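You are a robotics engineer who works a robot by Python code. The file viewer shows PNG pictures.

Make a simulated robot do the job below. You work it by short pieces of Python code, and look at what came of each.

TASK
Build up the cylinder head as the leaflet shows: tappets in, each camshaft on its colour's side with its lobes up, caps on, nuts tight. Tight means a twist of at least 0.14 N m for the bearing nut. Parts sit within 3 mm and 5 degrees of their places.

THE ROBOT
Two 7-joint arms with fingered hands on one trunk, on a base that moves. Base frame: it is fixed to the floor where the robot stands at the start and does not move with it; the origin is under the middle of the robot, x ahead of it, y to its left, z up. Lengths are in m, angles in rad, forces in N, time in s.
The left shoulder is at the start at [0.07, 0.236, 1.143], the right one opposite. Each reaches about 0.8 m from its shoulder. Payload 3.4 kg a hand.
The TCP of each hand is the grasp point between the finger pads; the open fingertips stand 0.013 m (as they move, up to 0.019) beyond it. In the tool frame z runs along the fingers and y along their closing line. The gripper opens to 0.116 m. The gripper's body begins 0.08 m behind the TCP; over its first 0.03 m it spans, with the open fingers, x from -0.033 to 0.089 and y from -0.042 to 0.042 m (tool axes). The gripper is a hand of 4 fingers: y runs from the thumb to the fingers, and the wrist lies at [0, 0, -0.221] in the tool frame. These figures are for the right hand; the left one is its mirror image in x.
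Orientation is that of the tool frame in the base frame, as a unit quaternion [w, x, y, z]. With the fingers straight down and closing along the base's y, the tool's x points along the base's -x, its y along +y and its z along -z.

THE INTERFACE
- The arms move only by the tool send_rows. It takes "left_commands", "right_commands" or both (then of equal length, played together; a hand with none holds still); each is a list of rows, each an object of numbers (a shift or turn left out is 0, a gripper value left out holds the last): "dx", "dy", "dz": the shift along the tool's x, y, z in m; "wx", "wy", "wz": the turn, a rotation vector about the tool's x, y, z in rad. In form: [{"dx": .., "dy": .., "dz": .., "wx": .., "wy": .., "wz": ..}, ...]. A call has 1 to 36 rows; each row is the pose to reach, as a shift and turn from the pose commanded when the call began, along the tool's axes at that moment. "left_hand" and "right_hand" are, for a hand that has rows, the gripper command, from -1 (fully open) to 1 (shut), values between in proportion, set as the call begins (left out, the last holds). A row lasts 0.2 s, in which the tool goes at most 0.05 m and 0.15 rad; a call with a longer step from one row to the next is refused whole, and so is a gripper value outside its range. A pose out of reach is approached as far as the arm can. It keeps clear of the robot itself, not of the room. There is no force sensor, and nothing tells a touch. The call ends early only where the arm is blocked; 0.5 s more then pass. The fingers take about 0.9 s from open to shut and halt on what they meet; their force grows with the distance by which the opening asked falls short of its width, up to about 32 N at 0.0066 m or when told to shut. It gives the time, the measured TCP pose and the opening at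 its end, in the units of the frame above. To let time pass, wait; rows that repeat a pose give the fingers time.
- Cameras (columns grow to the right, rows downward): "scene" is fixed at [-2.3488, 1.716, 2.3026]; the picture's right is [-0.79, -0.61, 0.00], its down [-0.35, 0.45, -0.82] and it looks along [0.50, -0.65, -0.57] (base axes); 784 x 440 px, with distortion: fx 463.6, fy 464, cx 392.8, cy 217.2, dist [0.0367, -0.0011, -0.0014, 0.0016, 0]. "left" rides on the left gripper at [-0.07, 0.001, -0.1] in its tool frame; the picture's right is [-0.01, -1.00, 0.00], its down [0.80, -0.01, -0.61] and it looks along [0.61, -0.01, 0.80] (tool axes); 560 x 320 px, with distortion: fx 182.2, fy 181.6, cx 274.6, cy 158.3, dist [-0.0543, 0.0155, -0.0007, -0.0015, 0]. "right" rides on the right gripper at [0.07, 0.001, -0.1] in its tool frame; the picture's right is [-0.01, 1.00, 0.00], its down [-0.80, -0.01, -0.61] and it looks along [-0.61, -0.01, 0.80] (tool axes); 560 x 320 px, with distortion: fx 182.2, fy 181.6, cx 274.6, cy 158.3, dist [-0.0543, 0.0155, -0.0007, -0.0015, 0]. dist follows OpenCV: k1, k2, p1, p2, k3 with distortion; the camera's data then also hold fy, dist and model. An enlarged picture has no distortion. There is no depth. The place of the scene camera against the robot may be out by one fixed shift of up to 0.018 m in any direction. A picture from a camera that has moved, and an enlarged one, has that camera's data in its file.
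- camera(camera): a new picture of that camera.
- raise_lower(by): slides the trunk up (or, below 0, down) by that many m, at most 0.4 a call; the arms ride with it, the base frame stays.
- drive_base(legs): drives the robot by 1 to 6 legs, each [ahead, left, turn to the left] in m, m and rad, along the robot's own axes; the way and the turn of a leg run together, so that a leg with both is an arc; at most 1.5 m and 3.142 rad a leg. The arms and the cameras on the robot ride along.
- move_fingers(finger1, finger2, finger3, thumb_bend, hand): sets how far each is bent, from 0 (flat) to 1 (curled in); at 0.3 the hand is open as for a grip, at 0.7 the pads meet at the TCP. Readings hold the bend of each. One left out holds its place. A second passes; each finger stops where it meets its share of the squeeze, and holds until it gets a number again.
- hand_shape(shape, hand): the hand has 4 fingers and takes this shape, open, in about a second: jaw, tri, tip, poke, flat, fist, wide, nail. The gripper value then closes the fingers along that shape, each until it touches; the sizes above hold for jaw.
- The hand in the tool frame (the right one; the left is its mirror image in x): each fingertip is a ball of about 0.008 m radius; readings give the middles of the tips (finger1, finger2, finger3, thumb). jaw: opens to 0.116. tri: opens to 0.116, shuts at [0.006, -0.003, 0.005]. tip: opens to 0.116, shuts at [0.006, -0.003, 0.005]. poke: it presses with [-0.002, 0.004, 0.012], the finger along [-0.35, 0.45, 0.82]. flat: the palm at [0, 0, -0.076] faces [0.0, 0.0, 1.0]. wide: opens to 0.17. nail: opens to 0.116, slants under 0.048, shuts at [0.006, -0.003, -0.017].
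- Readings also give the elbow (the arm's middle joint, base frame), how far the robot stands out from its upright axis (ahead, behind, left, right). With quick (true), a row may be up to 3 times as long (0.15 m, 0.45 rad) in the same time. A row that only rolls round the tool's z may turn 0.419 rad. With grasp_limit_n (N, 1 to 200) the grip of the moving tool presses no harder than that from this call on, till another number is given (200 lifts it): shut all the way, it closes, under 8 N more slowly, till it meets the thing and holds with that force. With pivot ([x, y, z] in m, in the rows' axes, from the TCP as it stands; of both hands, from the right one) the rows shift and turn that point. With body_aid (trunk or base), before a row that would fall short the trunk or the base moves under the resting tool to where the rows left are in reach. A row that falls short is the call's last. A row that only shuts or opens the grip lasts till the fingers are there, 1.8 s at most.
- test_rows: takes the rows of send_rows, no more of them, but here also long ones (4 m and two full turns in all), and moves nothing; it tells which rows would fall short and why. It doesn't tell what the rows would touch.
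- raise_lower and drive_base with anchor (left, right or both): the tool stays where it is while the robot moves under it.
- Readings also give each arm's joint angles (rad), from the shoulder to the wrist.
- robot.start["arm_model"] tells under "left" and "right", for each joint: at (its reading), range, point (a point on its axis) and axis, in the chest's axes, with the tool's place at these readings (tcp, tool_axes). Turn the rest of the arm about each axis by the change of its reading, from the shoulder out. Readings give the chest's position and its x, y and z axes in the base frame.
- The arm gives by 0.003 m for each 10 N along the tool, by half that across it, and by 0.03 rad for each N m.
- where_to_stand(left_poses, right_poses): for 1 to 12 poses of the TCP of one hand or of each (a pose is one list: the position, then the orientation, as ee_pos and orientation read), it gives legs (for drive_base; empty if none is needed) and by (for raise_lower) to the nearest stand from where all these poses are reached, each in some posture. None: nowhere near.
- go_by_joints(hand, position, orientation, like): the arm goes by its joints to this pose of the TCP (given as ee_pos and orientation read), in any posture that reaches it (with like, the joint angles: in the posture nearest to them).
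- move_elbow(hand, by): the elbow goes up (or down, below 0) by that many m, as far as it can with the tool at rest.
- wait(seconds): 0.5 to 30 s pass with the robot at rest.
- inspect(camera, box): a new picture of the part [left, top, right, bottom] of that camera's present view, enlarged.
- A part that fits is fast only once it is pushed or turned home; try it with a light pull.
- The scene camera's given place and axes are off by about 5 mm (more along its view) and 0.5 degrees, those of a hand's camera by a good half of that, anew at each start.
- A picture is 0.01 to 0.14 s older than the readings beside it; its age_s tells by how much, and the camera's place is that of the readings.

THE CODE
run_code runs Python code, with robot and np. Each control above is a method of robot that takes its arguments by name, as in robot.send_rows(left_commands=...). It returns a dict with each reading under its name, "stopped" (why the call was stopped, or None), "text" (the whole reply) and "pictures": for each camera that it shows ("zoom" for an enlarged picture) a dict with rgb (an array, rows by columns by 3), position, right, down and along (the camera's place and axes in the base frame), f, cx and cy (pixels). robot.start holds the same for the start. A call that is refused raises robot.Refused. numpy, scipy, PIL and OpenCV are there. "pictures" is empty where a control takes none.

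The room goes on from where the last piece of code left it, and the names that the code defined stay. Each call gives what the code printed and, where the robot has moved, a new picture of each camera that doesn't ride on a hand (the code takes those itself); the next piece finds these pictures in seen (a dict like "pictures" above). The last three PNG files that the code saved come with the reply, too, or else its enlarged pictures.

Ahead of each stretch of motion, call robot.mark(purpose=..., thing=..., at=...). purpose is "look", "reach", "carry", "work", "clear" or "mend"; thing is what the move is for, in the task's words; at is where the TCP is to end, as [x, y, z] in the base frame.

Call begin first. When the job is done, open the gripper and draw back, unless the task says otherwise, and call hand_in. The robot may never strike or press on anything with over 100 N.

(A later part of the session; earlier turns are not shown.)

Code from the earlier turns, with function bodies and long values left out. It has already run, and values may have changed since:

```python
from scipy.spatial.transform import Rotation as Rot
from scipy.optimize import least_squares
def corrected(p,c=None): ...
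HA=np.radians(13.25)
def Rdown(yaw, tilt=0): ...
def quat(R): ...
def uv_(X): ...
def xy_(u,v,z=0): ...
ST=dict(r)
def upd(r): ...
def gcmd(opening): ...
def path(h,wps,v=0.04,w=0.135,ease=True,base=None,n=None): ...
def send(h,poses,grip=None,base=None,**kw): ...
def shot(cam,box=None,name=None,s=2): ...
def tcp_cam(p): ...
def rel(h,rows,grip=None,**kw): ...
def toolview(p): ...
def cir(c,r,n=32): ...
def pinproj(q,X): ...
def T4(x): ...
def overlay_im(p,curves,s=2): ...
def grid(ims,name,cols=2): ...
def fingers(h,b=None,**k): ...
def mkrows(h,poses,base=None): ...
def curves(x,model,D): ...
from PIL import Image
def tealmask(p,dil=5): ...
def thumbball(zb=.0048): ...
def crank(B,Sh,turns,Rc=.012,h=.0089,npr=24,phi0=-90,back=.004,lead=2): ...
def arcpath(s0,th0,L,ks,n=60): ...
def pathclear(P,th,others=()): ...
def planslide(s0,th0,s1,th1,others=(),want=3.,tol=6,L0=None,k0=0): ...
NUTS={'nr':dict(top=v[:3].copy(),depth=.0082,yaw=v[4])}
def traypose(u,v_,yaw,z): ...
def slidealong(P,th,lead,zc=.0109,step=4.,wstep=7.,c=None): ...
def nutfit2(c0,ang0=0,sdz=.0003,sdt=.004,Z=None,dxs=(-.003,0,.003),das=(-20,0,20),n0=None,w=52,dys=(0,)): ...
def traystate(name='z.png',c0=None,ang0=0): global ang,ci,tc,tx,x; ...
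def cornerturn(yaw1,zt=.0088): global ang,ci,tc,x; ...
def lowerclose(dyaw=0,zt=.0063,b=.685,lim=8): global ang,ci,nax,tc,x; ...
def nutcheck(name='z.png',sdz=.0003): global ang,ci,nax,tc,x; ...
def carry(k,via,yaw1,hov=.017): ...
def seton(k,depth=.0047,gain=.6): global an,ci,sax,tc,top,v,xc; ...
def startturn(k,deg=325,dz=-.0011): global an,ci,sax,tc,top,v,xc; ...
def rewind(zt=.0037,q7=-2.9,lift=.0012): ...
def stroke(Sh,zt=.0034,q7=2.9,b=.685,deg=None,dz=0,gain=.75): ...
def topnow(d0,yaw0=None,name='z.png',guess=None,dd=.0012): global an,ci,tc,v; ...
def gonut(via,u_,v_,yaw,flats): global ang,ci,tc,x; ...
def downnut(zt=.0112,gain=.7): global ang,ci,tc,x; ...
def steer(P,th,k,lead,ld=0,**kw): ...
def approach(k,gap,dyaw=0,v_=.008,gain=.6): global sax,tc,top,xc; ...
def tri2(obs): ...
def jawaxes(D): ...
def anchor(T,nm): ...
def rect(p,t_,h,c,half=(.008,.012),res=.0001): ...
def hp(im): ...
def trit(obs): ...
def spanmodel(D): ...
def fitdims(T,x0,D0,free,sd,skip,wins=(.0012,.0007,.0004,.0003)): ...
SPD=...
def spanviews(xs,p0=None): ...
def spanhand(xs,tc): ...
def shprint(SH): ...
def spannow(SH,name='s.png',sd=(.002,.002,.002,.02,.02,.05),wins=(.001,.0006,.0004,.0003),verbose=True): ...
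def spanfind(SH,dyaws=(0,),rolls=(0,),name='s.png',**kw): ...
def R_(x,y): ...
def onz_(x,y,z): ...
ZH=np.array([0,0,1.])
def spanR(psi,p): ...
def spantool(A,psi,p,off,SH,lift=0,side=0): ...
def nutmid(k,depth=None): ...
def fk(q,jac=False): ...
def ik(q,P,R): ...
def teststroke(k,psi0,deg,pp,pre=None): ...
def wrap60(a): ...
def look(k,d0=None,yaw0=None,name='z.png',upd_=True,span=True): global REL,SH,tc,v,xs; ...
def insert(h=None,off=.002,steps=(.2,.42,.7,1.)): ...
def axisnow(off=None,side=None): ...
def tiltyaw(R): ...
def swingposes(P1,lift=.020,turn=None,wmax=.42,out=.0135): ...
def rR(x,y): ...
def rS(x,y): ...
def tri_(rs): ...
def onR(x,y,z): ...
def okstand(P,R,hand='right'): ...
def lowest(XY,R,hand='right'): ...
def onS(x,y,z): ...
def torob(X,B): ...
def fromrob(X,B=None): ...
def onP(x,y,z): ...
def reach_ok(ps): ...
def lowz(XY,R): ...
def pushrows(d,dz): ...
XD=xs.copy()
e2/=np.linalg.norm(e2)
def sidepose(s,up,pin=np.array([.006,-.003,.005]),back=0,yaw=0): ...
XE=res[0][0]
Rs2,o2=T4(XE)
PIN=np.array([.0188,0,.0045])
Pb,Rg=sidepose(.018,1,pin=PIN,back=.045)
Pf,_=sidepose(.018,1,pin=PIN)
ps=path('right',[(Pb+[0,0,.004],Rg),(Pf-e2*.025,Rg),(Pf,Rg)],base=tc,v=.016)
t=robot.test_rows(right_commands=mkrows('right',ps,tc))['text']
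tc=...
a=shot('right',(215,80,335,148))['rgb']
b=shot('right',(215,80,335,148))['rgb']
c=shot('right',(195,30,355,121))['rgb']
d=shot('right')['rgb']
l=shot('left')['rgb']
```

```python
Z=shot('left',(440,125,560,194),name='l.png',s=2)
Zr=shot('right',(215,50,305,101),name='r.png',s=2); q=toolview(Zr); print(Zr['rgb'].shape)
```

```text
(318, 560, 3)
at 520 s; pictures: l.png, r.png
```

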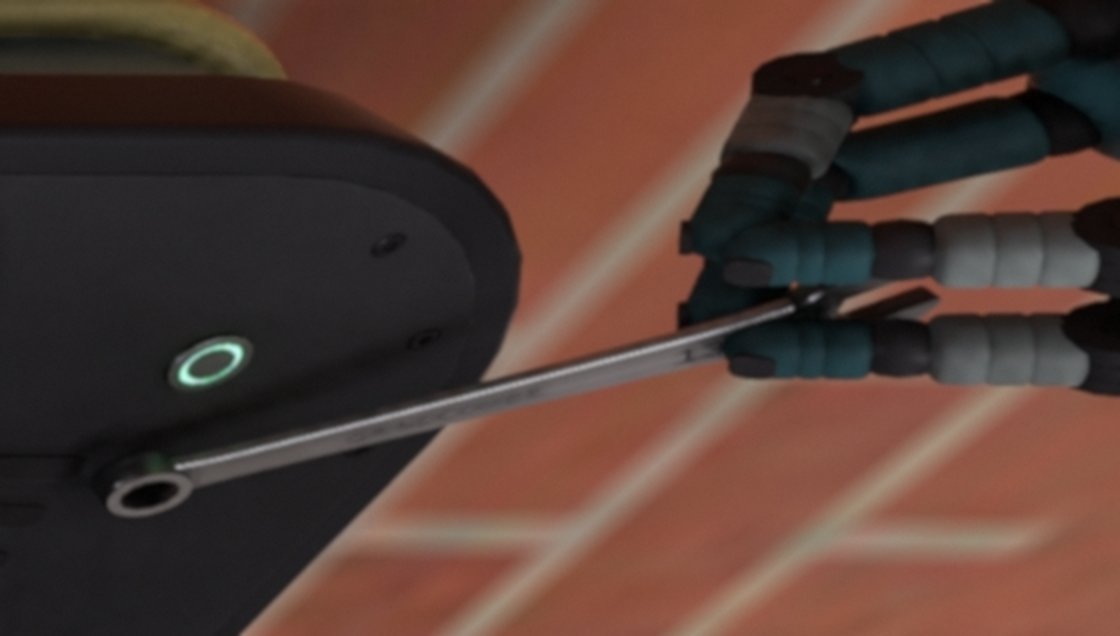

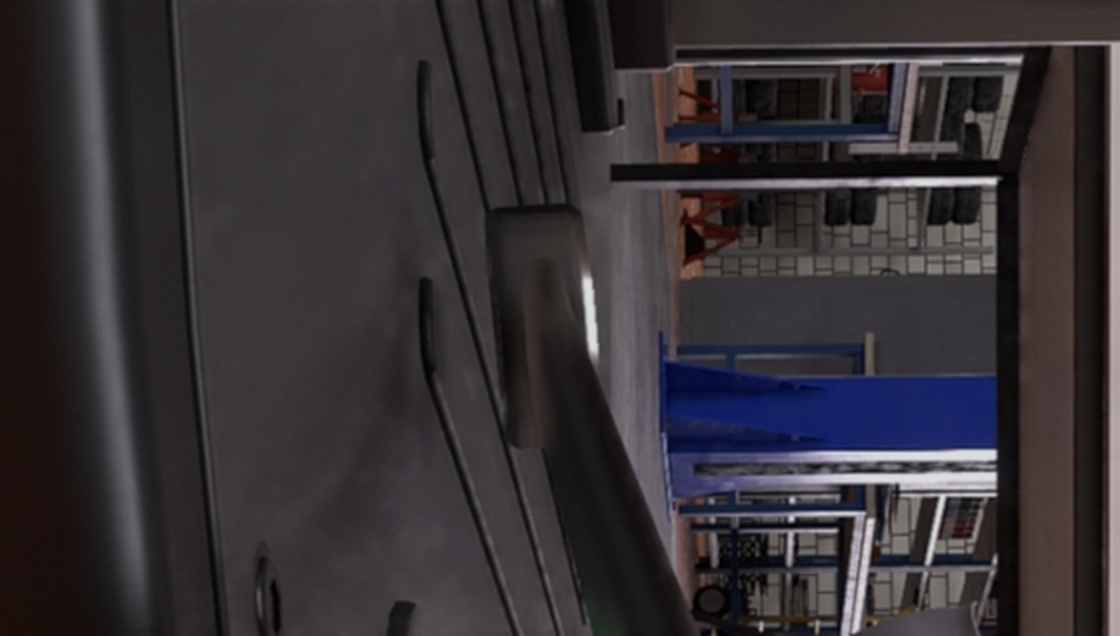

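```python
robot.mark(purpose='mend',thing='spanner',at=[float(a) for a in np.array(ST['right_ee_pos'])+[0,0,.7]])
a=shot('right',(215,60,335,128))['rgb']
upd(robot.raise_lower(by=.4)); b=shot('right',(215,60,335,128))['rgb']; print(ST['time_s'],ST['right_fingertips'],ST['trunk travel left (down, up)'])
grid([a,b],'r.png')
```

```text
525.2 [[0.0188, 0.0069, 0.0038], [-0.0187, 0.0051, 0.0037], [-0.0192, -0.0049, 0.0043], [0.0198, -0.0059, 0.0037]] [-0.624, 0.316]
at 525 s; pictures: scene, r.png
```

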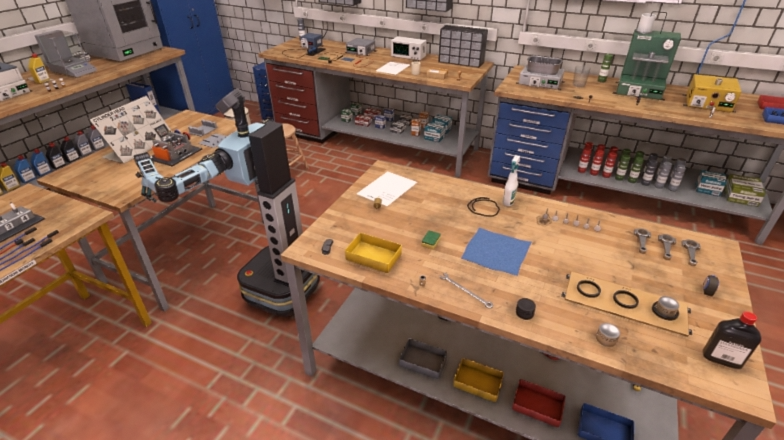

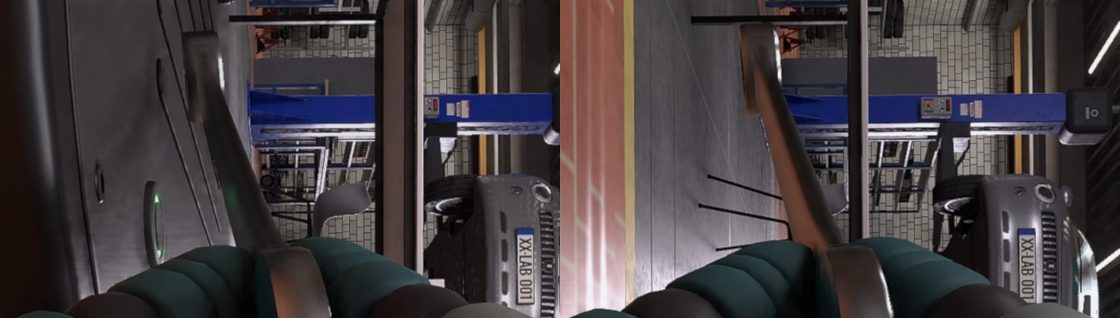

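```python
upd(robot.raise_lower(by=.295)); print(ST['time_s'],ST['chest position'],ST['right_fingertips'])
def fk(q,jac=False,h='right'):
    AM=robot.start['arm_model'][h]; T=np.eye(4); pts=[];axs=[]
    for i in range(7):
        p=np.array(AM['point'][i]); a=np.array(AM['axis'][i]); a/=np.linalg.norm(a); pts.append(T[:3,:3]@p+T[:3,3]); axs.append(T[:3,:3]@a)
        R=Rot.from_rotvec(a*(q[i]-AM['at'][i])).as_matrix(); M=np.eye(4); M[:3,:3]=R; M[:3,3]=p-R@p; T=T@M
    C=np.array(ST['chest axes']).T; c=np.array(ST['chest position']); P=T[:3,:3]@AM['tcp']+T[:3,3]; Rt=T[:3,:3]@np.array(AM['tool_axes']).T
    J=np.array([np.r_[C@np.cross(a,P-p),C@a] for a,p in zip(axs,pts)]).T
    return (C@P+c,C@Rt,J,[C@p+c for p in pts]) if jac else (C@P+c,C@Rt)
def ik(q,P,R,h='right'):
    q=np.array(q,float)
    for _ in range(40):
        p,r,J,_p=fk(q,True,h); e=np.r_[P-p,Rot.from_matrix(R@r.T).as_rotvec()]
        if np.abs(e).max()<1e-4: break
        q+=np.linalg.pinv(J)@e*min(1,.2/np.abs(e).max())
    return q
B=np.array(ST['robot x, y, heading']); RB=Rot.from_euler('z',B[2]).as_matrix()
RR=RB@np.c_[[-1,0,0],[0,0,1],[0,1,0]]; PRh=fromrob([.40,-.06,1.16])
tc=tcp_cam(shot('right')); ps=path('right',[(PRh,RR)],base=tc,v=.03,w=.1); print(len(ps),robot.test_rows(right_commands=mkrows('right',ps,tc))['text'][:100])
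q=np.array(ST['right_joint angles'])
for P in ps: q=ik(q,*P)
print(np.round(q,2),torob(fk(q,True)[3][3],B))
mL=RB@np.array([.267,-.964,0]); RL=np.c_[np.cross(ZH,mL),ZH,mL]; q=np.array(ST['left_joint angles']); b=fk(q,h='left'); print(b[0],ST['left_ee_pos'])
for P in path('left',[(fromrob([.35,.14,1.19]),RL),(fromrob([.365,.017,1.155]),RL)],base=b): q=ik(q,*P,h='left'); print(np.round(q,2),np.round(torob(fk(q,True,'left')[3][3],B),2))
```

```text
529.2 [-0.3459, 0.3942, 1.4114] [[0.0188, 0.0069, 0.0038], [-0.0187, 0.0051, 0.0037], [-0.0192, -0.0049, 0.0043], [0.0179, -0.0066, 0.0028]]
12 every row is in reach
right fingertips at the last pose, as now bent (base frame): [[0.038, 0.425, 1
[ 1.19  1.   -1.91  1.72  0.23  0.89  0.75] [ 0.2215 -0.4506  1.3402]
[-0.0692  0.8582  1.2233] [-0.0661, 0.8603, 1.2213]
[ 1.26  1.6  -1.15  2.12 -1.56  1.62 -1.12] [0.09 0.51 1.42]
[ 1.25  1.68 -1.16  2.2  -1.59  1.51 -1.2 ] [0.07 0.51 1.42]
[ 1.25  1.76 -1.18  2.28 -1.62  1.38 -1.29] [0.05 0.51 1.43]
[ 1.25  1.85 -1.21  2.36 -1.65  1.25 -1.38] [0.02 0.51 1.44]
[ 1.25  1.93 -1.25  2.42 -1.69  1.11 -1.47] [0.   0.5  1.44]
[ 1.25  2.01 -1.31  2.48 -1.73  0.96 -1.57] [-0.02  0.5   1.45]
[ 1.26  2.09 -1.37  2.52 -1.77  0.81 -1.68] [-0.04  0.49  1.45]
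[ 1.26  2.15 -1.44  2.56 -1.8   0.66 -1.8 ] [-0.05  0.48  1.45]
[ 1.25  2.19 -1.52  2.58 -1.81  0.51 -1.95] [-0.06  0.48  1.46]
[ 1.23  2.22 -1.59  2.58 -1.78  0.36 -2.13] [-0.07  0.47  1.46]
[ 1.16  2.23 -1.63  2.57 -1.63  0.19 -2.43] [-0.07  0.47  1.47]
[ 1.34  2.24 -1.82  2.56 -1.3   0.2  -2.95] [-0.08  0.47  1.44]
[ 1.58  2.28 -2.05  2.53 -1.13  0.29 -3.32] [-0.09  0.46  1.4 ]
[ 1.77  2.34 -2.23  2.49 -1.04  0.39 -3.59] [-0.1   0.45  1.36]
[ 1.91  2.38 -2.36  2.45 -0.98  0.49 -3.8 ] [-0.1   0.44  1.33]
[ 2.03  2.42 -2.46  2.41 -0.94  0.58 -3.99] [-0.1   0.43  1.31]
[ 2.13  2.44 -2.56  2.36 -0.91  0.67 -4.15] [-0.09  0.43  1.29]
[ 2.22  2.45 -2.64  2.32 -0.89  0.75 -4.28] [-0.08  0.42  1.27]
[ 2.32  2.45 -2.73  2.27 -0.88  0.83 -4.41] [-0.06  0.42  1.25]
[ 2.41  2.44 -2.82  2.22 -0.88  0.9  -4.52] [-0.05  0.42  1.24]
[ 2.52  2.44 -2.92  2.17 -0.88  0.96 -4.62] [-0.03  0.42  1.23]
[ 2.62  2.44 -3.02  2.12 -0.9   1.02 -4.71] [-0.01  0.42  1.22]
[ 2.7   2.46 -3.16  2.12 -0.97  0.95 -4.72] [0.   0.41 1.21]
[ 2.78  2.5  -3.31  2.1  -1.06  0.87 -4.7 ] [0.02 0.4  1.19]
[ 2.87  2.56 -3.44  2.07 -1.15  0.8  -4.69] [0.03 0.38 1.18]
[ 2.9   2.59 -3.49  2.04 -1.18  0.77 -4.68] [0.04 0.37 1.17]
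at 529 s; pictures: scene
```

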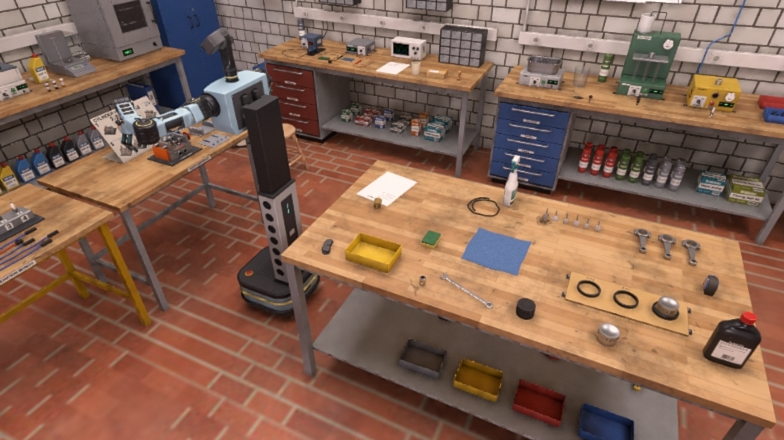

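```python
robot.mark(purpose='mend',thing='spanner',at=[float(a) for a in xy_(.47,.18,1.16)])
send('right',ps,base=tc); print(ST['time_s'],ST['right_joint angles'],ST['right_fingertips'],ST['stands out'])
a=shot('right',(215,60,335,128))['rgb']
tgt=torob(xy_(.07,.24,0),B); print(tgt)
upd(robot.drive_base(legs=[[float(tgt[0]),float(tgt[1]),0.]])); B=np.array(ST['robot x, y, heading']); print(ST['time_s'],uv_(np.r_[B[:2],0]),np.degrees(B[2]),ST['right_fingertips'])
b=shot('right',(215,60,335,128))['rgb']; grid([a,b,shot('right')['rgb'],shot('left')['rgb']],'r.png')
RB=Rot.from_euler('z',B[2]).as_matrix(); mL=RB@np.array([.267,-.964,0]); RL=np.c_[np.cross(ZH,mL),ZH,mL]
for s7 in (.75,-.75):
    q=ik([1.19,1.0,-1.91,1.72,.23,.89,s7],fromrob([.35,.12,1.19]),RL,'left'); print(np.round(q,2),np.round(torob(fk(q,True,'left')[3][3],B),2))
```

```text
532.1 [1.183, 1.025, -1.892, 1.747, 0.211, 0.881, 0.77] [[0.0188, 0.0069, 0.0038], [-0.0187, 0.0051, 0.0037], [-0.0192, -0.0049, 0.0043], [0.0192, -0.0064, 0.0027]] [0.478, 0.263, 0.573, 0.526]
[ 0.3164 -0.2222  0.    ]
535.5 [0.0741 0.2432 0.    ] 13.349916626548183 [[0.0188, 0.0069, 0.0038], [-0.0187, 0.0051, 0.0037], [-0.0192, -0.0049, 0.0043], [0.0192, -0.0064, 0.0027]]
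[ 1.09  1.44 -1.9   2.14  0.36  0.72  0.52] [0.12 0.51 1.38]
[ 1.37  1.42 -2.19  2.14  0.43  0.73  0.46] [0.13 0.5  1.38]
at 535 s; pictures: scene, r.png
```

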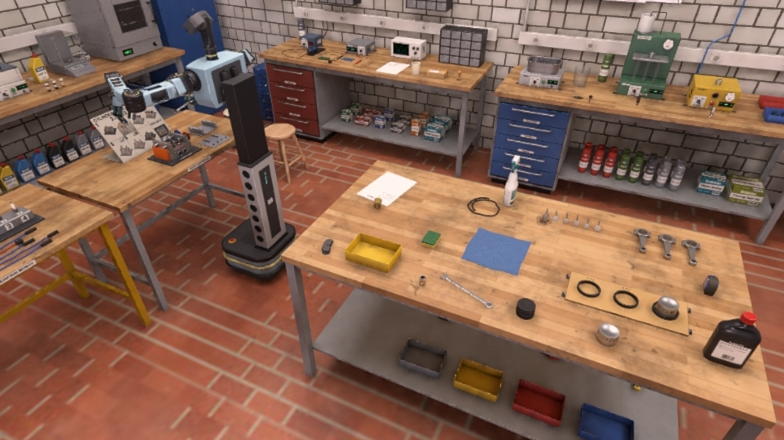

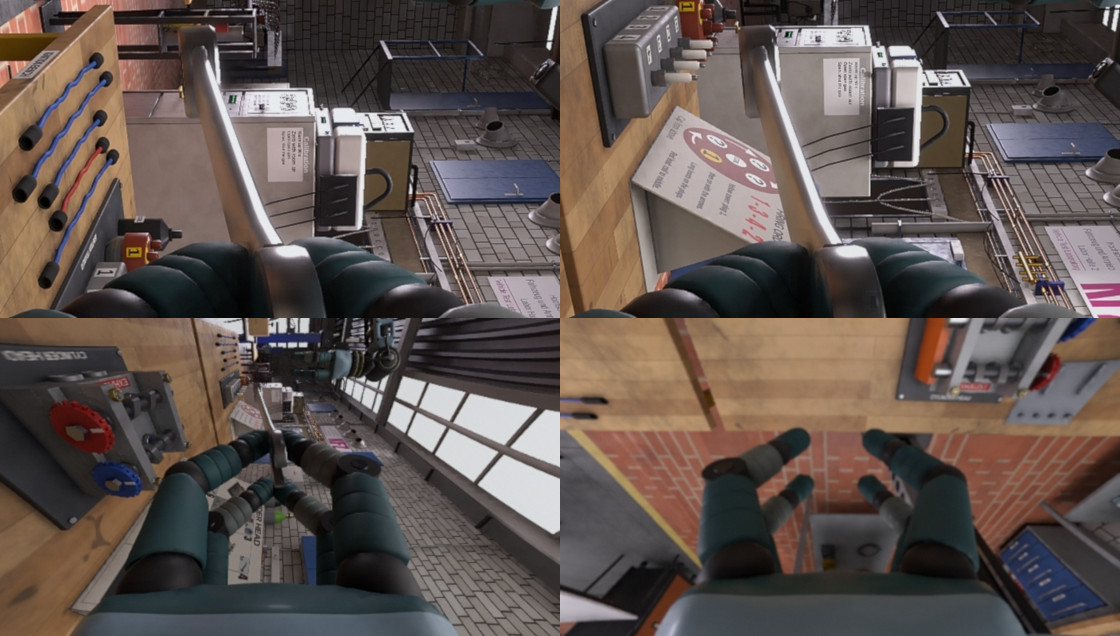

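```python
PL0=fromrob([.335,.135,1.195]); qt=ik([1.2,1.43,-2.0,2.14,.4,.72,.5],PL0,RL,'left'); q0=np.array(ST['left_joint angles']); print(np.round(qt,2))
for s in np.linspace(0,1,9):
    P,R,_,pts=fk(q0+(qt-q0)*s,True,'left'); print(np.round(torob(P,B),3),np.round(RB.T@R[:,2],2),np.round(uv_(P),3))
tc=tcp_cam(shot('right')); print('ring',torob(tc[0]+tc[1]@[.02,-.017,.137],B))
```

```text
[ 1.2   1.52 -2.03  2.18  0.32  0.76  0.54]
[0.378 0.391 1.224] [-0.    0.02 -1.  ] [0.452 0.635 1.224]
[0.35  0.33  1.196] [-0.13 -0.24 -0.96] [0.423 0.573 1.196]
[0.321 0.272 1.187] [-0.25 -0.47 -0.84] [0.394 0.516 1.187]
[0.298 0.222 1.192] [-0.32 -0.68 -0.67] [0.372 0.466 1.192]
[0.287 0.182 1.205] [-0.31 -0.83 -0.45] [0.361 0.426 1.205]
[0.289 0.154 1.219] [-0.24 -0.94 -0.25] [0.362 0.398 1.219]
[0.301 0.138 1.225] [-0.1  -0.99 -0.09] [0.375 0.381 1.225]
[0.319 0.132 1.218] [ 0.08 -1.   -0.  ] [0.393 0.376 1.218]
[0.335 0.135 1.195] [ 0.27 -0.96 -0.  ] [0.409 0.379 1.195]
ring [0.3841 0.0766 1.1454]
at 535 s; pictures: none, as the robot has not moved
```

```python
robot.mark(purpose='mend',thing='spanner',at=[float(a) for a in PL0])
upd(robot.go_by_joints(hand='left',position=[float(a) for a in PL0],orientation=quat(RL),like=[float(a) for a in qt])); print(ST['time_s'],ST['left_joint angles'],ST['right_fingertips'])
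pl=shot('left'); pr=shot('right'); tc=tcp_cam(pr); tl=tcp_cam(pl)
def xs_from(R,o):
    yaw=np.arctan2(R[1,0],R[0,0])
    for _ in range(8):
        w=Rot.from_matrix(Rot.from_euler('z',-yaw).as_matrix()@R).as_rotvec(); yaw+=w[2]
    return np.r_[o,yaw,w[:2]]
dr=np.radians(7.5); xh=np.array([0,-np.sin(dr),np.cos(dr)]); zh=np.array([0,np.cos(dr),np.sin(dr)]); Rh=np.c_[xh,np.cross(zh,xh),zh]
SR=(PIN-Rh@[.018,SPD['yo'],0],Rh); XH=xs_from(tc[1]@SR[1],tc[0]+tc[1]@SR[0])
grid([overlay_im(p,curves(XH,spanmodel,SPD),2) for p in (pl,pr)],'r.png',cols=1)
```

```text
537.8 [0.707, 1.527, -1.531, 2.182, 0.286, 0.754, 0.552] [[0.0188, 0.0069, 0.0038], [-0.0187, 0.0051, 0.0037], [-0.0192, -0.0049, 0.0043], [0.0192, -0.0064, 0.0027]]
at 538 s; pictures: scene, r.png
```

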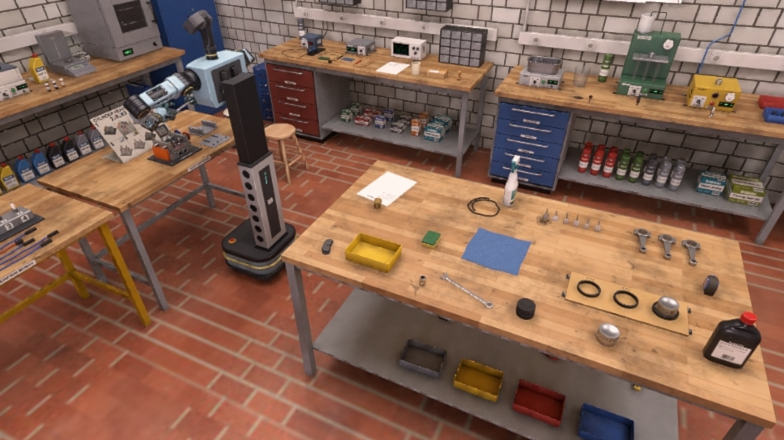

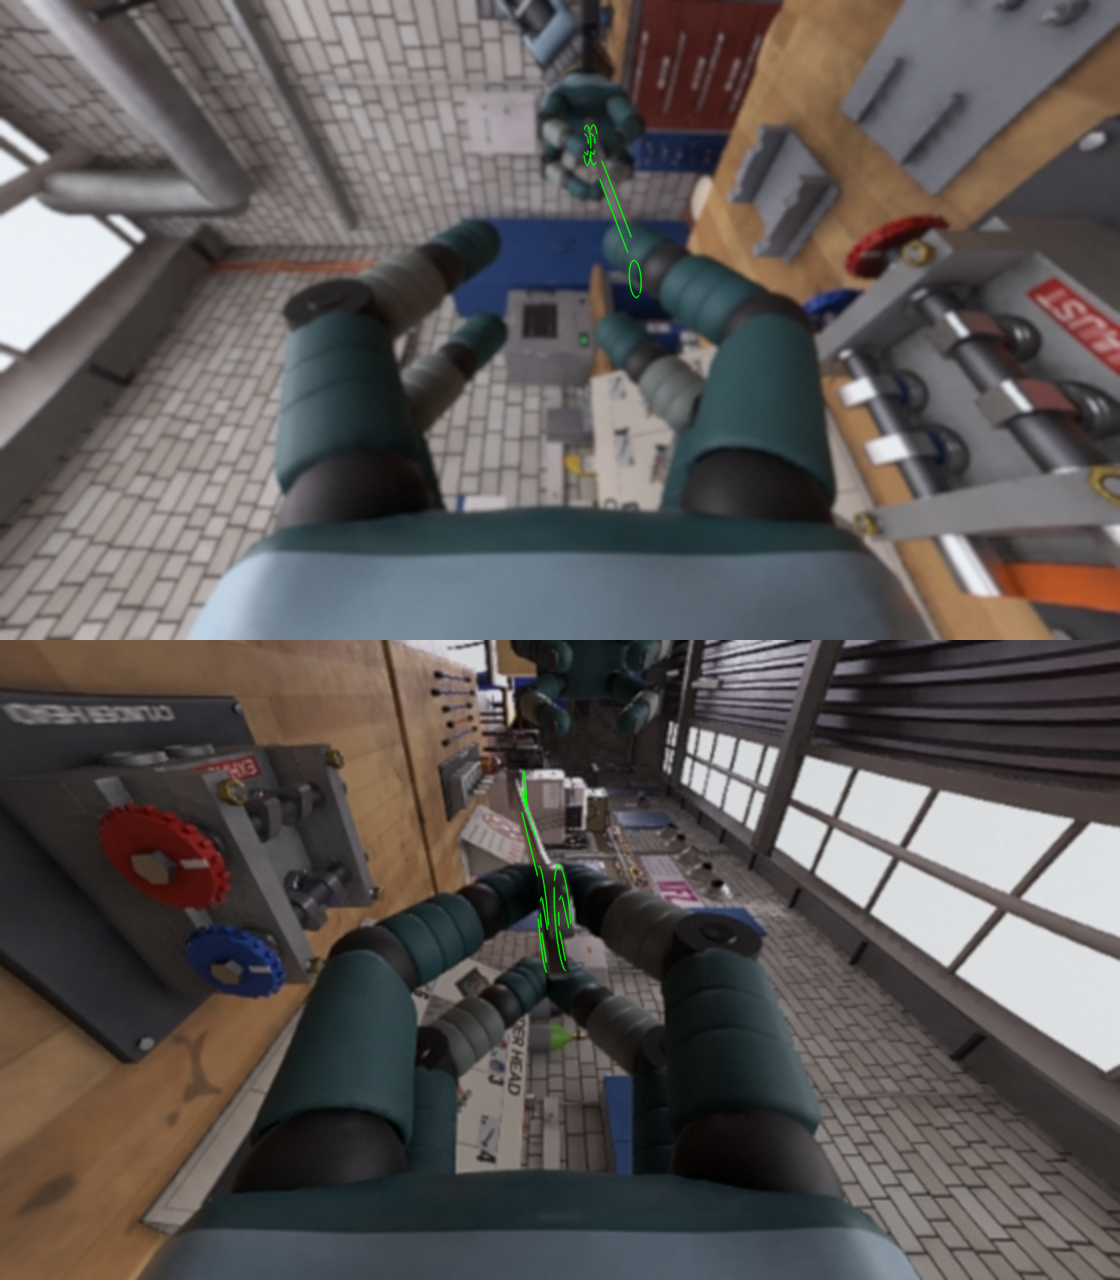

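```python
def spanwire(R,o):
    M=spanmodel(SPD); cs=[M[a][0] for a in M if not a.startswith('ring')]
    for z in (.004,-.004): c=cir((SPD['L'],SPD['yo'],z),SPD['ro'],30)[0]; cs.append(np.vstack([c,c[:1]]))
    return [c@R.T+o for c in cs]
Z1=shot('right',(215,58,305,109)); Z2=shot('right',(225,105,335,168)); Z3=shot('left',(255,50,365,113))
Rw,ow=T4(XH)
grid([overlay_im(z,spanwire(Rw,ow),1.4) for z in (Z1,Z2,Z3)]+[np.array(Image.fromarray(Z2['rgb']).resize((784,448),Image.LANCZOS))],'s.png')
```

```text
at 538 s; pictures: s.png
```

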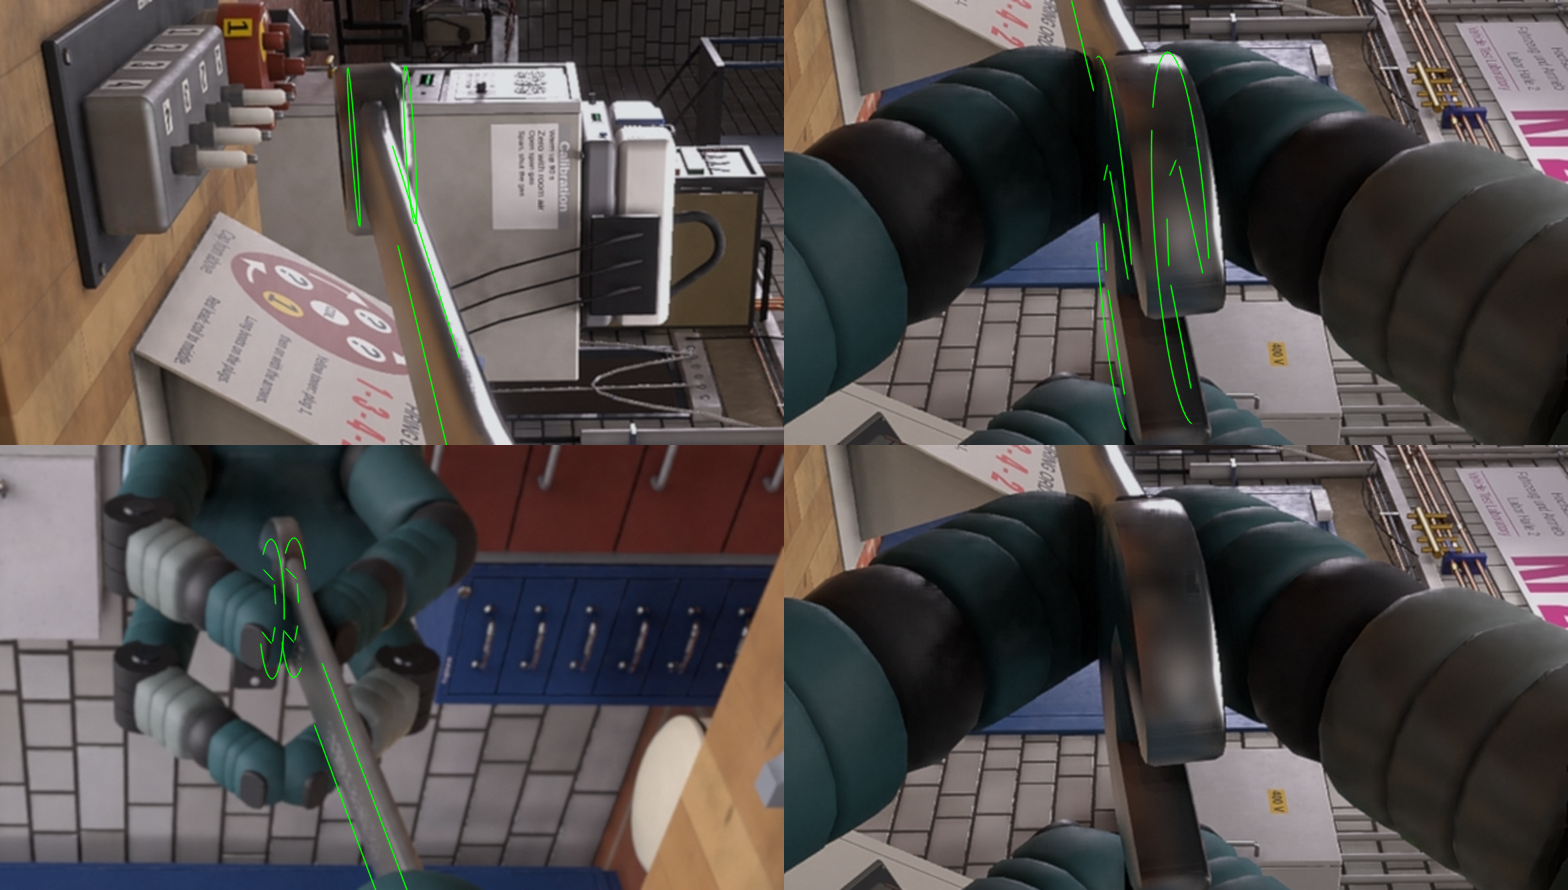

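```python
dr=np.radians(8.3); xh=np.array([0,-np.sin(dr),np.cos(dr)]); zh=np.array([0,np.cos(dr),np.sin(dr)]); Rh=np.c_[xh,np.cross(zh,xh),zh]
SR=(PIN+[0,.0009,0]-Rh@[.0185,SPD['yo'],0],Rh)
tc=tcp_cam(shot('right')); tl=tcp_cam(shot('left')); Rw=tc[1]@SR[1]; ow=tc[0]+tc[1]@SR[0]+tl[1]@[-.0045,.001,0]
m_,n_=jawaxes(SPD); zL=Rw@m_; yL=Rw[:,2]; RLg=np.c_[np.cross(yL,zL),yL,zL]; PINL=np.array([.0188,0,.0045])
def leftat(s): return ow+Rw@[s,SPD['yo'],0]-RLg@PINL,RLg
P1=leftat(.1504+.024); ps=path('left',[(P1[0]+Rw[:,0]*.012+ZH*.012,RLg),P1],base=tl,v=.02,w=.1)
print(len(ps),robot.test_rows(left_commands=mkrows('left',ps,tl))['text'][:100])
robot.mark(purpose='mend',thing='spanner',at=[float(a) for a in P1[0]])
send('left',ps,grip=gcmd(.03),base=tl,grasp_limit_n=200); print(ST['time_s'],ST['left_joint angles'],ST['left_fingertips'])
pl=shot('left'); pr=shot('right'); tc=tcp_cam(pr); tl=tcp_cam(pl)
Z1=shot('right',(205,20,345,99)); Z3=shot('left',(225,115,335,178)); Z4=shot('left',(215,55,345,129))
grid([overlay_im(Z1,spanwire(tc[1]@SR[1],tc[0]+tc[1]@SR[0])+[(tl[0]+tl[1]@np.array(t_),(255,0,255)) for t_ in ST['left_fingertips']],1.4)]+[overlay_im(z,spanwire(Rw,ow),1.4) for z in (pl,Z3,Z4)],'s.png')
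```

```text
5 every row is in reach
left fingertips at the last pose, as now bent (base frame): [[0.33, 0.424, 1.1
539.3 [0.618, 1.194, -1.532, 1.89, 0.38, 0.859, 0.421] [[-0.0186, 0.0229, 0.0047], [0.0189, 0.0227, 0.0049], [0.0194, -0.0228, 0.005], [-0.0181, -0.0231, 0.0054]]
at 539 s; pictures: scene, s.png
```

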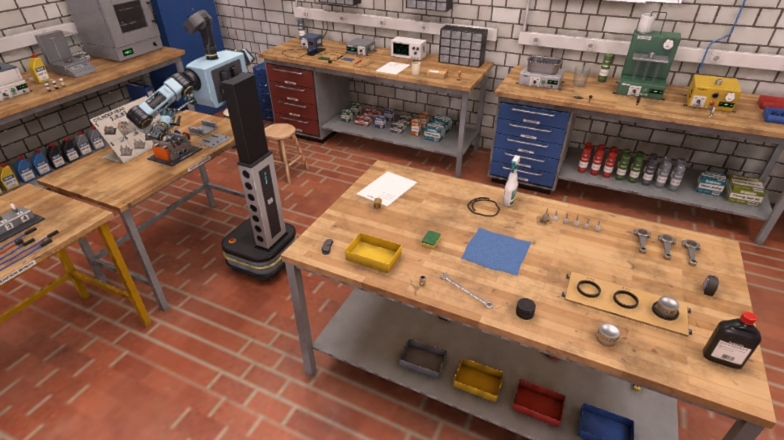

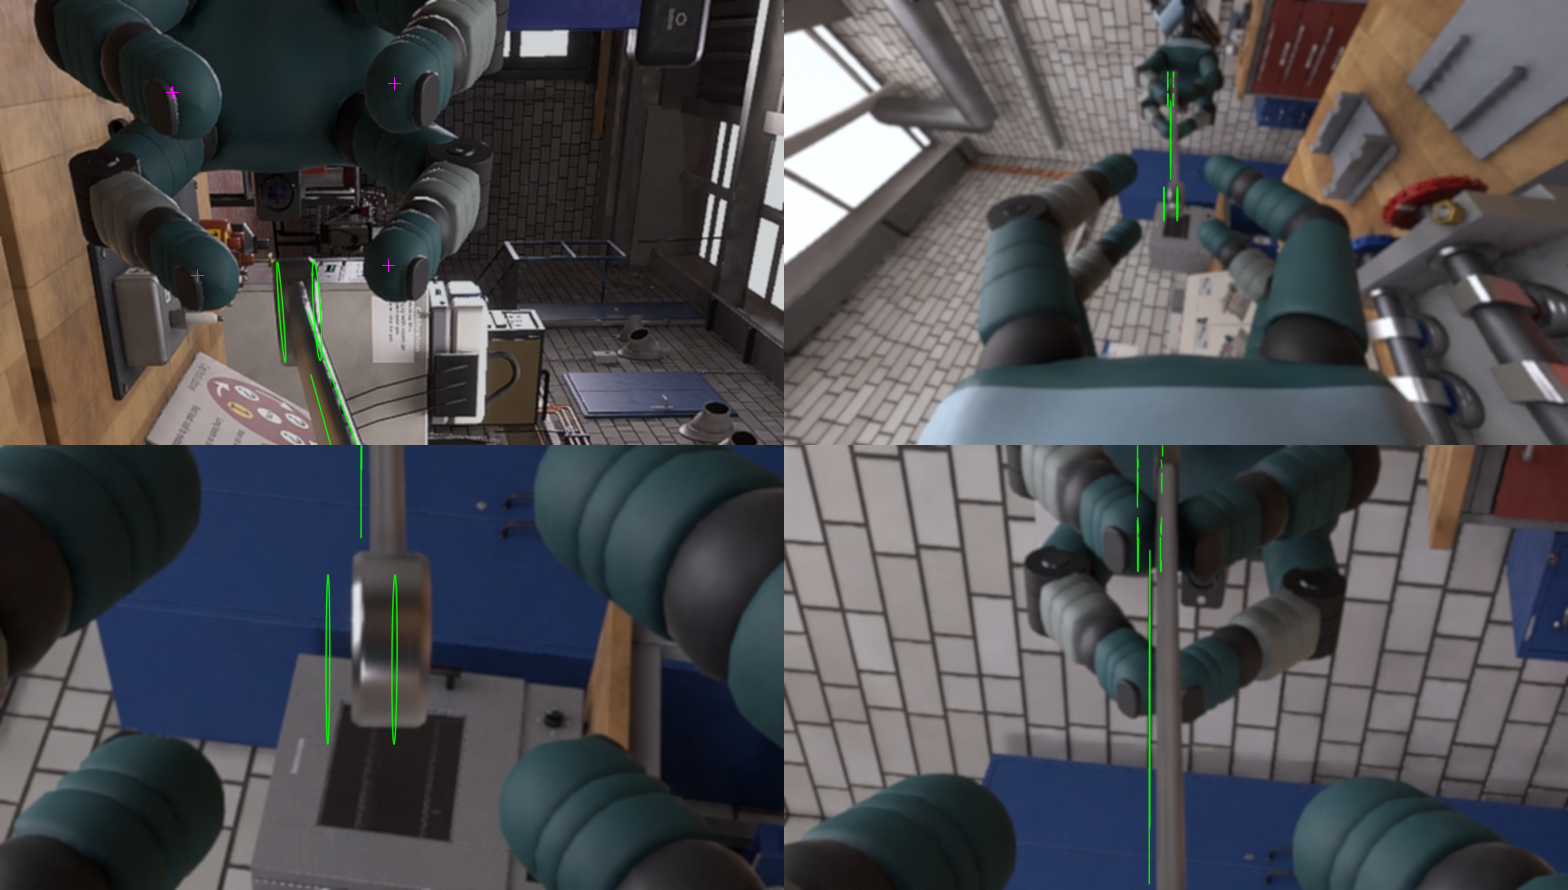

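```python
RwR=tc[1]@SR[1]; owR=tc[0]+tc[1]@SR[0]; q1=corrected(Z1); q3=corrected(Z3)
def res(d):
    r=[pinproj(q3,np.atleast_2d(owR+d+RwR@[SPD['L'],SPD['yo'],0]))[0][0]-np.array([391.5,194])/1.4]
    for x,uv in ((.0188,(300,266)),(-.0188,(293,92.5))): r.append((pinproj(q1,np.atleast_2d(tl[0]+tl[1]@[x,0,.0048]-d))[0][0]-np.array(uv)/1.4)*.7)
    return np.r_[np.concatenate(r),d/.004]
s_=least_squares(res,np.zeros(3),x_scale=.001); print(tl[1].T@s_.x*1000,np.round(s_.fun,1))
Rw=RwR; ow=owR+s_.x; zL=Rw@m_; yL=Rw[:,2]; RLg=np.c_[np.cross(yL,zL),yL,zL]
P2=leftat(.081); ps=path('left',[leftat(.160),P2],base=tl,v=.018,w=.1)
t=robot.test_rows(left_commands=mkrows('left',ps,tl))['text']; print(len(ps),t[:100]); assert 'every row' in t
robot.mark(purpose='mend',thing='spanner',at=[float(a) for a in P2[0]])
send('left',ps,grip=gcmd(.022),base=tl); print(ST['time_s'],ST['left_joint angles'],ST['left_fingertips'])
pl=shot('left'); pr=shot('right'); tc=tcp_cam(pr); tl=tcp_cam(pl)
Z1=shot('right',(205,30,345,109)); Z3=shot('left',(215,165,345,239)); Z4=shot('left',(225,70,325,127))
grid([overlay_im(Z1,spanwire(tc[1]@SR[1],tc[0]+tc[1]@SR[0])+[(tl[0]+tl[1]@np.array(t_)-s_.x,(255,0,255)) for t_ in ST['left_fingertips']],1.4)]+[overlay_im(z,spanwire(Rw,ow),1.4) for z in (pl,Z3,Z4)],'s.png')
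```

```text
[-3.2211 -2.8058  6.281 ] [-1.2 -0.1  1.6  1.1  1.6 -1.1  0.1 -1.8 -0.5]
7 every row is in reach
left fingertips at the last pose, as now bent (base frame): [[0.357, 0.33, 1.1
542.0 [0.585, 0.97, -1.468, 1.937, 0.436, 0.595, 0.325] [[-0.0185, 0.0198, 0.004], [0.0198, 0.0196, 0.0042], [0.0191, -0.0195, 0.0051], [-0.0186, -0.0192, 0.0042]]
at 542 s; pictures: scene, s.png
```

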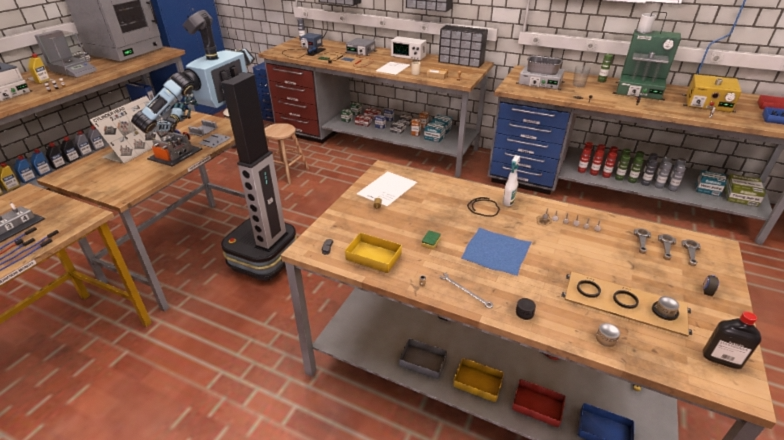

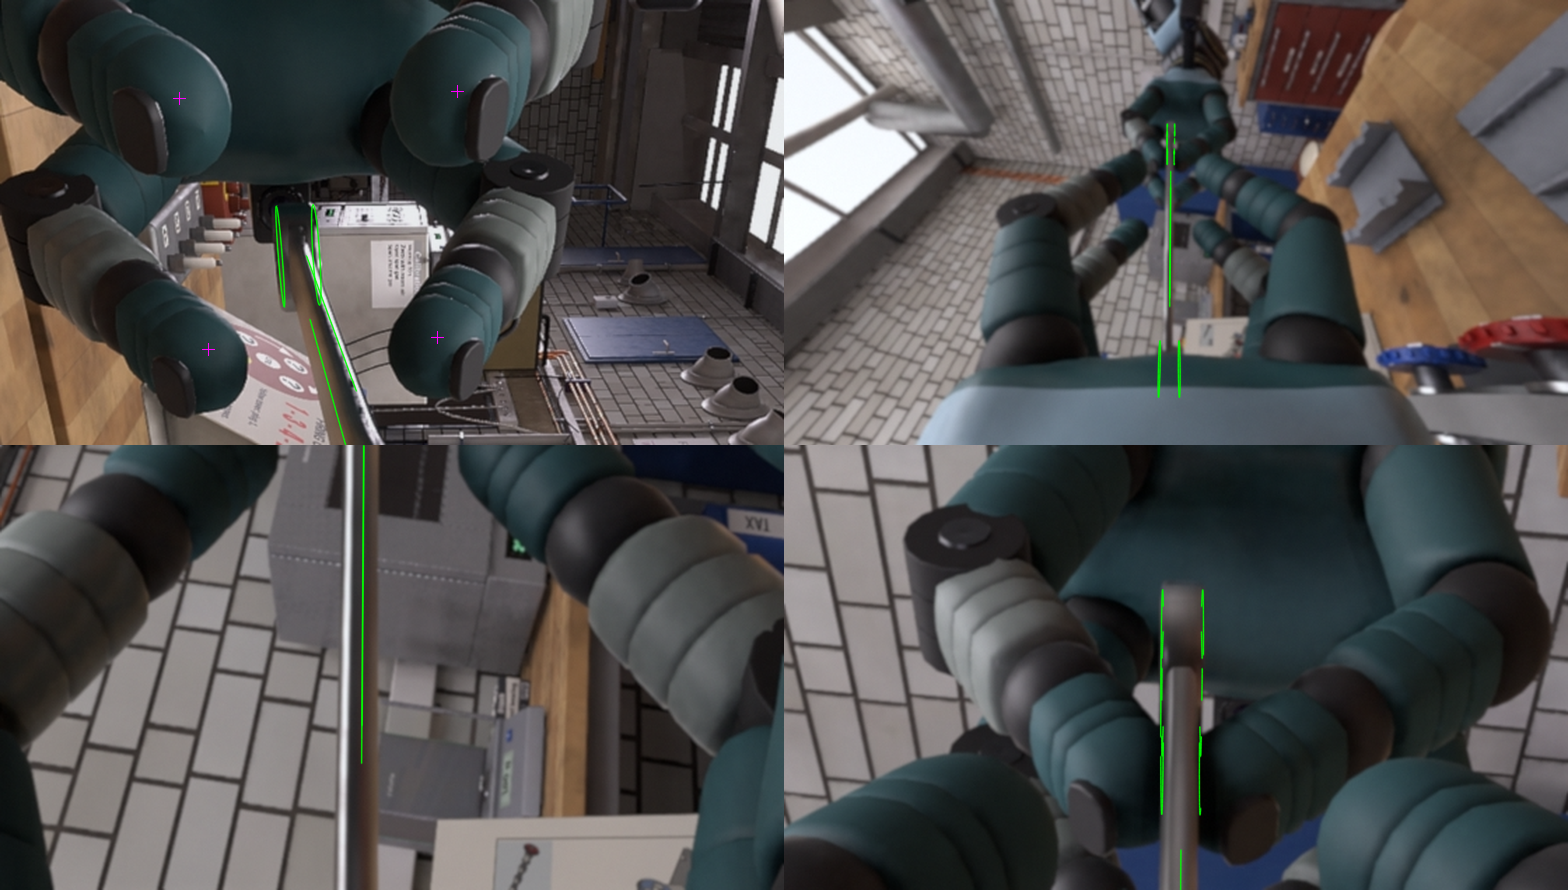

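```python
robot.mark(purpose='mend',thing='spanner',at=[float(a) for a in tl[0]])
fingers('left',finger1=.56,thumb_bend=.56,finger2=.85,finger3=.85)
pl=shot('left'); Z1=shot('right',(205,30,345,109)); Z3=shot('left',(225,135,335,198)); Z4=shot('left',(225,70,325,127))
grid([np.array(Image.fromarray(z['rgb']).resize((784,448),Image.LANCZOS)) for z in (Z1,pl,Z3,Z4)],'s.png')
```

```text
left [0.56, 0.71, 0.71, 0.56] [[-0.0196, 0.0288, 0.0033], [0.0192, 0.0063, 0.0013], [0.02, -0.0078, 0.0005], [-0.0177, -0.0278, 0.0048]] 0.0416 542.9
at 543 s; pictures: scene, s.png
```

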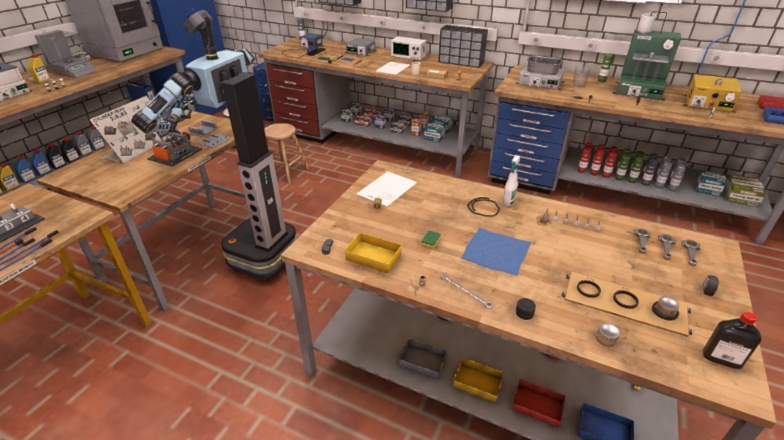

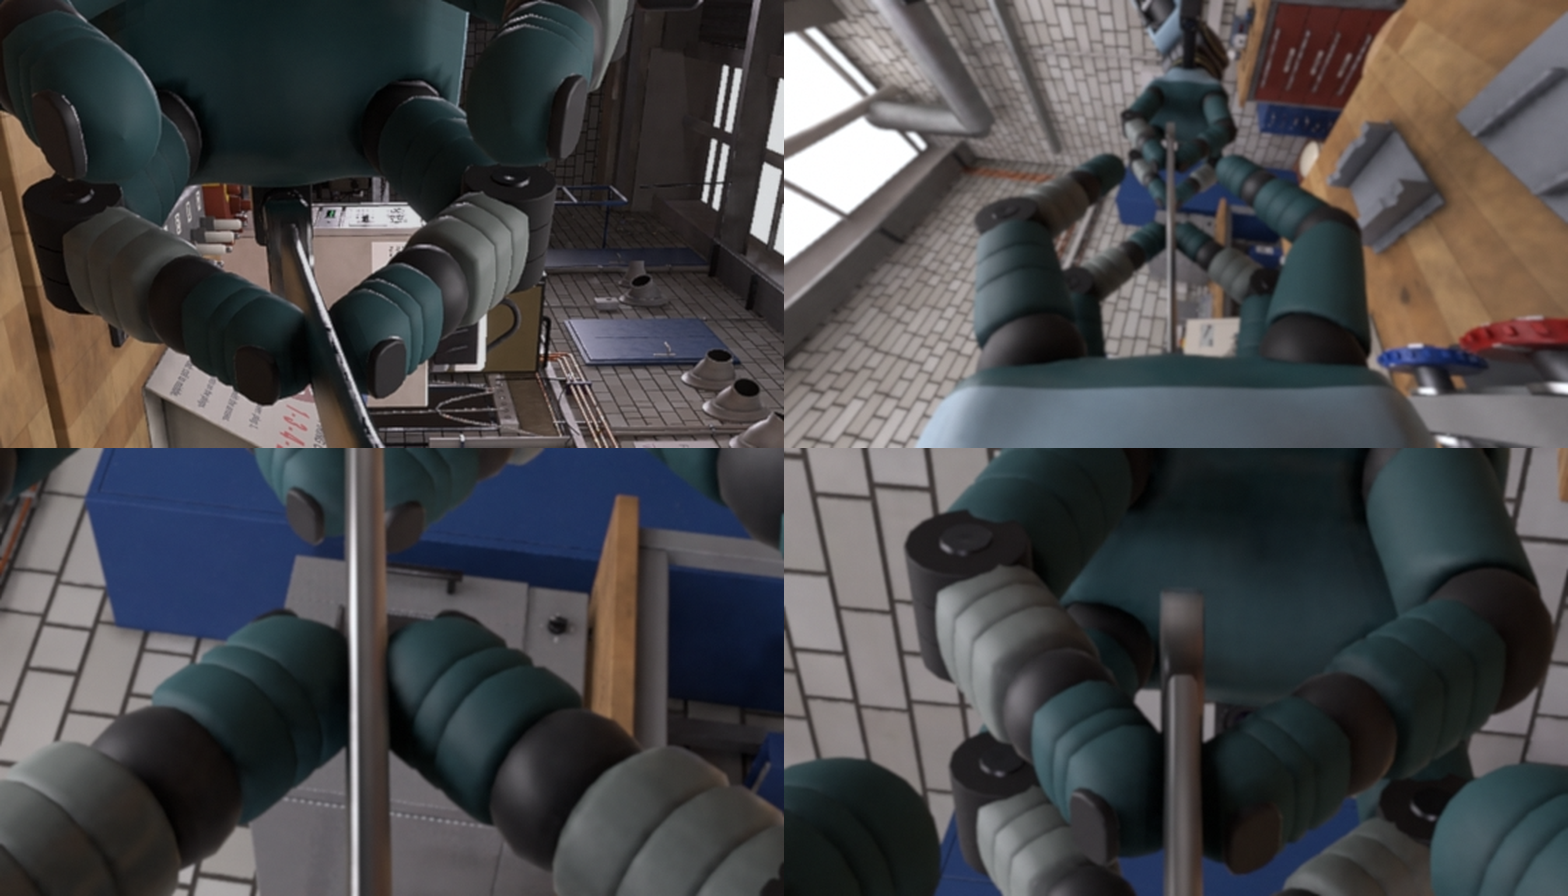

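```python
robot.mark(purpose='clear',thing='spanner',at=[float(a) for a in tc[0]-tc[1][:,2]*.06])
rel('right',[(0,0,0,0,0,0),(0,0,0,0,0,0),(0,.002,-.015,0,0,0),(0,.004,-.04,0,0,0),(0,.004,-.06,0,0,0)],grip=gcmd(.06)); print(ST['time_s'],ST['left_fingertips'],ST['left_bend'])
pl=shot('left'); Z1=shot('right',(205,30,345,109)); Z3=shot('left',(225,135,335,198)); Z4=shot('left',(225,70,325,127))
grid([np.array(Image.fromarray(z['rgb']).resize((784,448),Image.LANCZOS)) for z in (Z1,pl,Z3,Z4)],'s.png')
tl=tcp_cam(pl); RV=Rdown(HA+np.pi); print(np.round(RV,2)); PV=NUTS['nl']['top']+[0,0,.11]
q=np.array(ST['left_joint angles']); b=fk(q,h='left')
for P in path('left',[(PV,RV)],base=b): q=ik(q,*P,h='left'); print(np.round(q,2),np.round(uv_(fk(q,True,'left')[3][3]),2))
```

```text
545.7 [[-0.0196, 0.0288, 0.0033], [0.0192, 0.0063, 0.0013], [0.02, -0.0078, 0.0005], [-0.0177, -0.0278, 0.0048]] [0.56, 0.71, 0.71, 0.56]
[[ 0.97  0.23  0.  ]
 [ 0.23 -0.97  0.  ]
 [ 0.    0.   -1.  ]]
[ 0.64  1.02 -1.5   1.98  0.4   0.53  0.38] [0.25 0.7  1.28]
[ 0.77  1.1  -1.58  2.05  0.31  0.43  0.5 ] [0.25 0.71 1.31]
[ 0.96  1.17 -1.72  2.1   0.18  0.34  0.69] [0.25 0.72 1.34]
[ 1.23  1.2  -1.94  2.15 -0.01  0.28  0.93] [0.26 0.73 1.36]
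[ 1.56  1.18 -2.22  2.18 -0.2   0.23  1.19] [0.27 0.72 1.4 ]
[ 1.86  1.1  -2.5   2.21 -0.33  0.2   1.4 ] [0.28 0.72 1.43]
[ 2.08  0.97 -2.69  2.22 -0.37  0.18  1.54] [0.3  0.7  1.47]
[ 2.22  0.81 -2.8   2.23 -0.36  0.17  1.63] [0.32 0.67 1.51]
[ 2.31  0.65 -2.87  2.23 -0.34  0.17  1.7 ] [0.33 0.64 1.55]
[ 2.37  0.49 -2.91  2.22 -0.32  0.18  1.76] [0.34 0.6  1.57]
[ 2.4   0.33 -2.94  2.21 -0.29  0.2   1.82] [0.34 0.56 1.59]
[ 2.42  0.17 -2.96  2.18 -0.28  0.23  1.88] [0.35 0.52 1.6 ]
[ 2.42  0.02 -2.98  2.16 -0.26  0.27  1.94] [0.35 0.48 1.6 ]
[ 2.42 -0.04 -2.98  2.14 -0.26  0.29  1.96] [0.35 0.47 1.6 ]
at 546 s; pictures: scene, s.png
```

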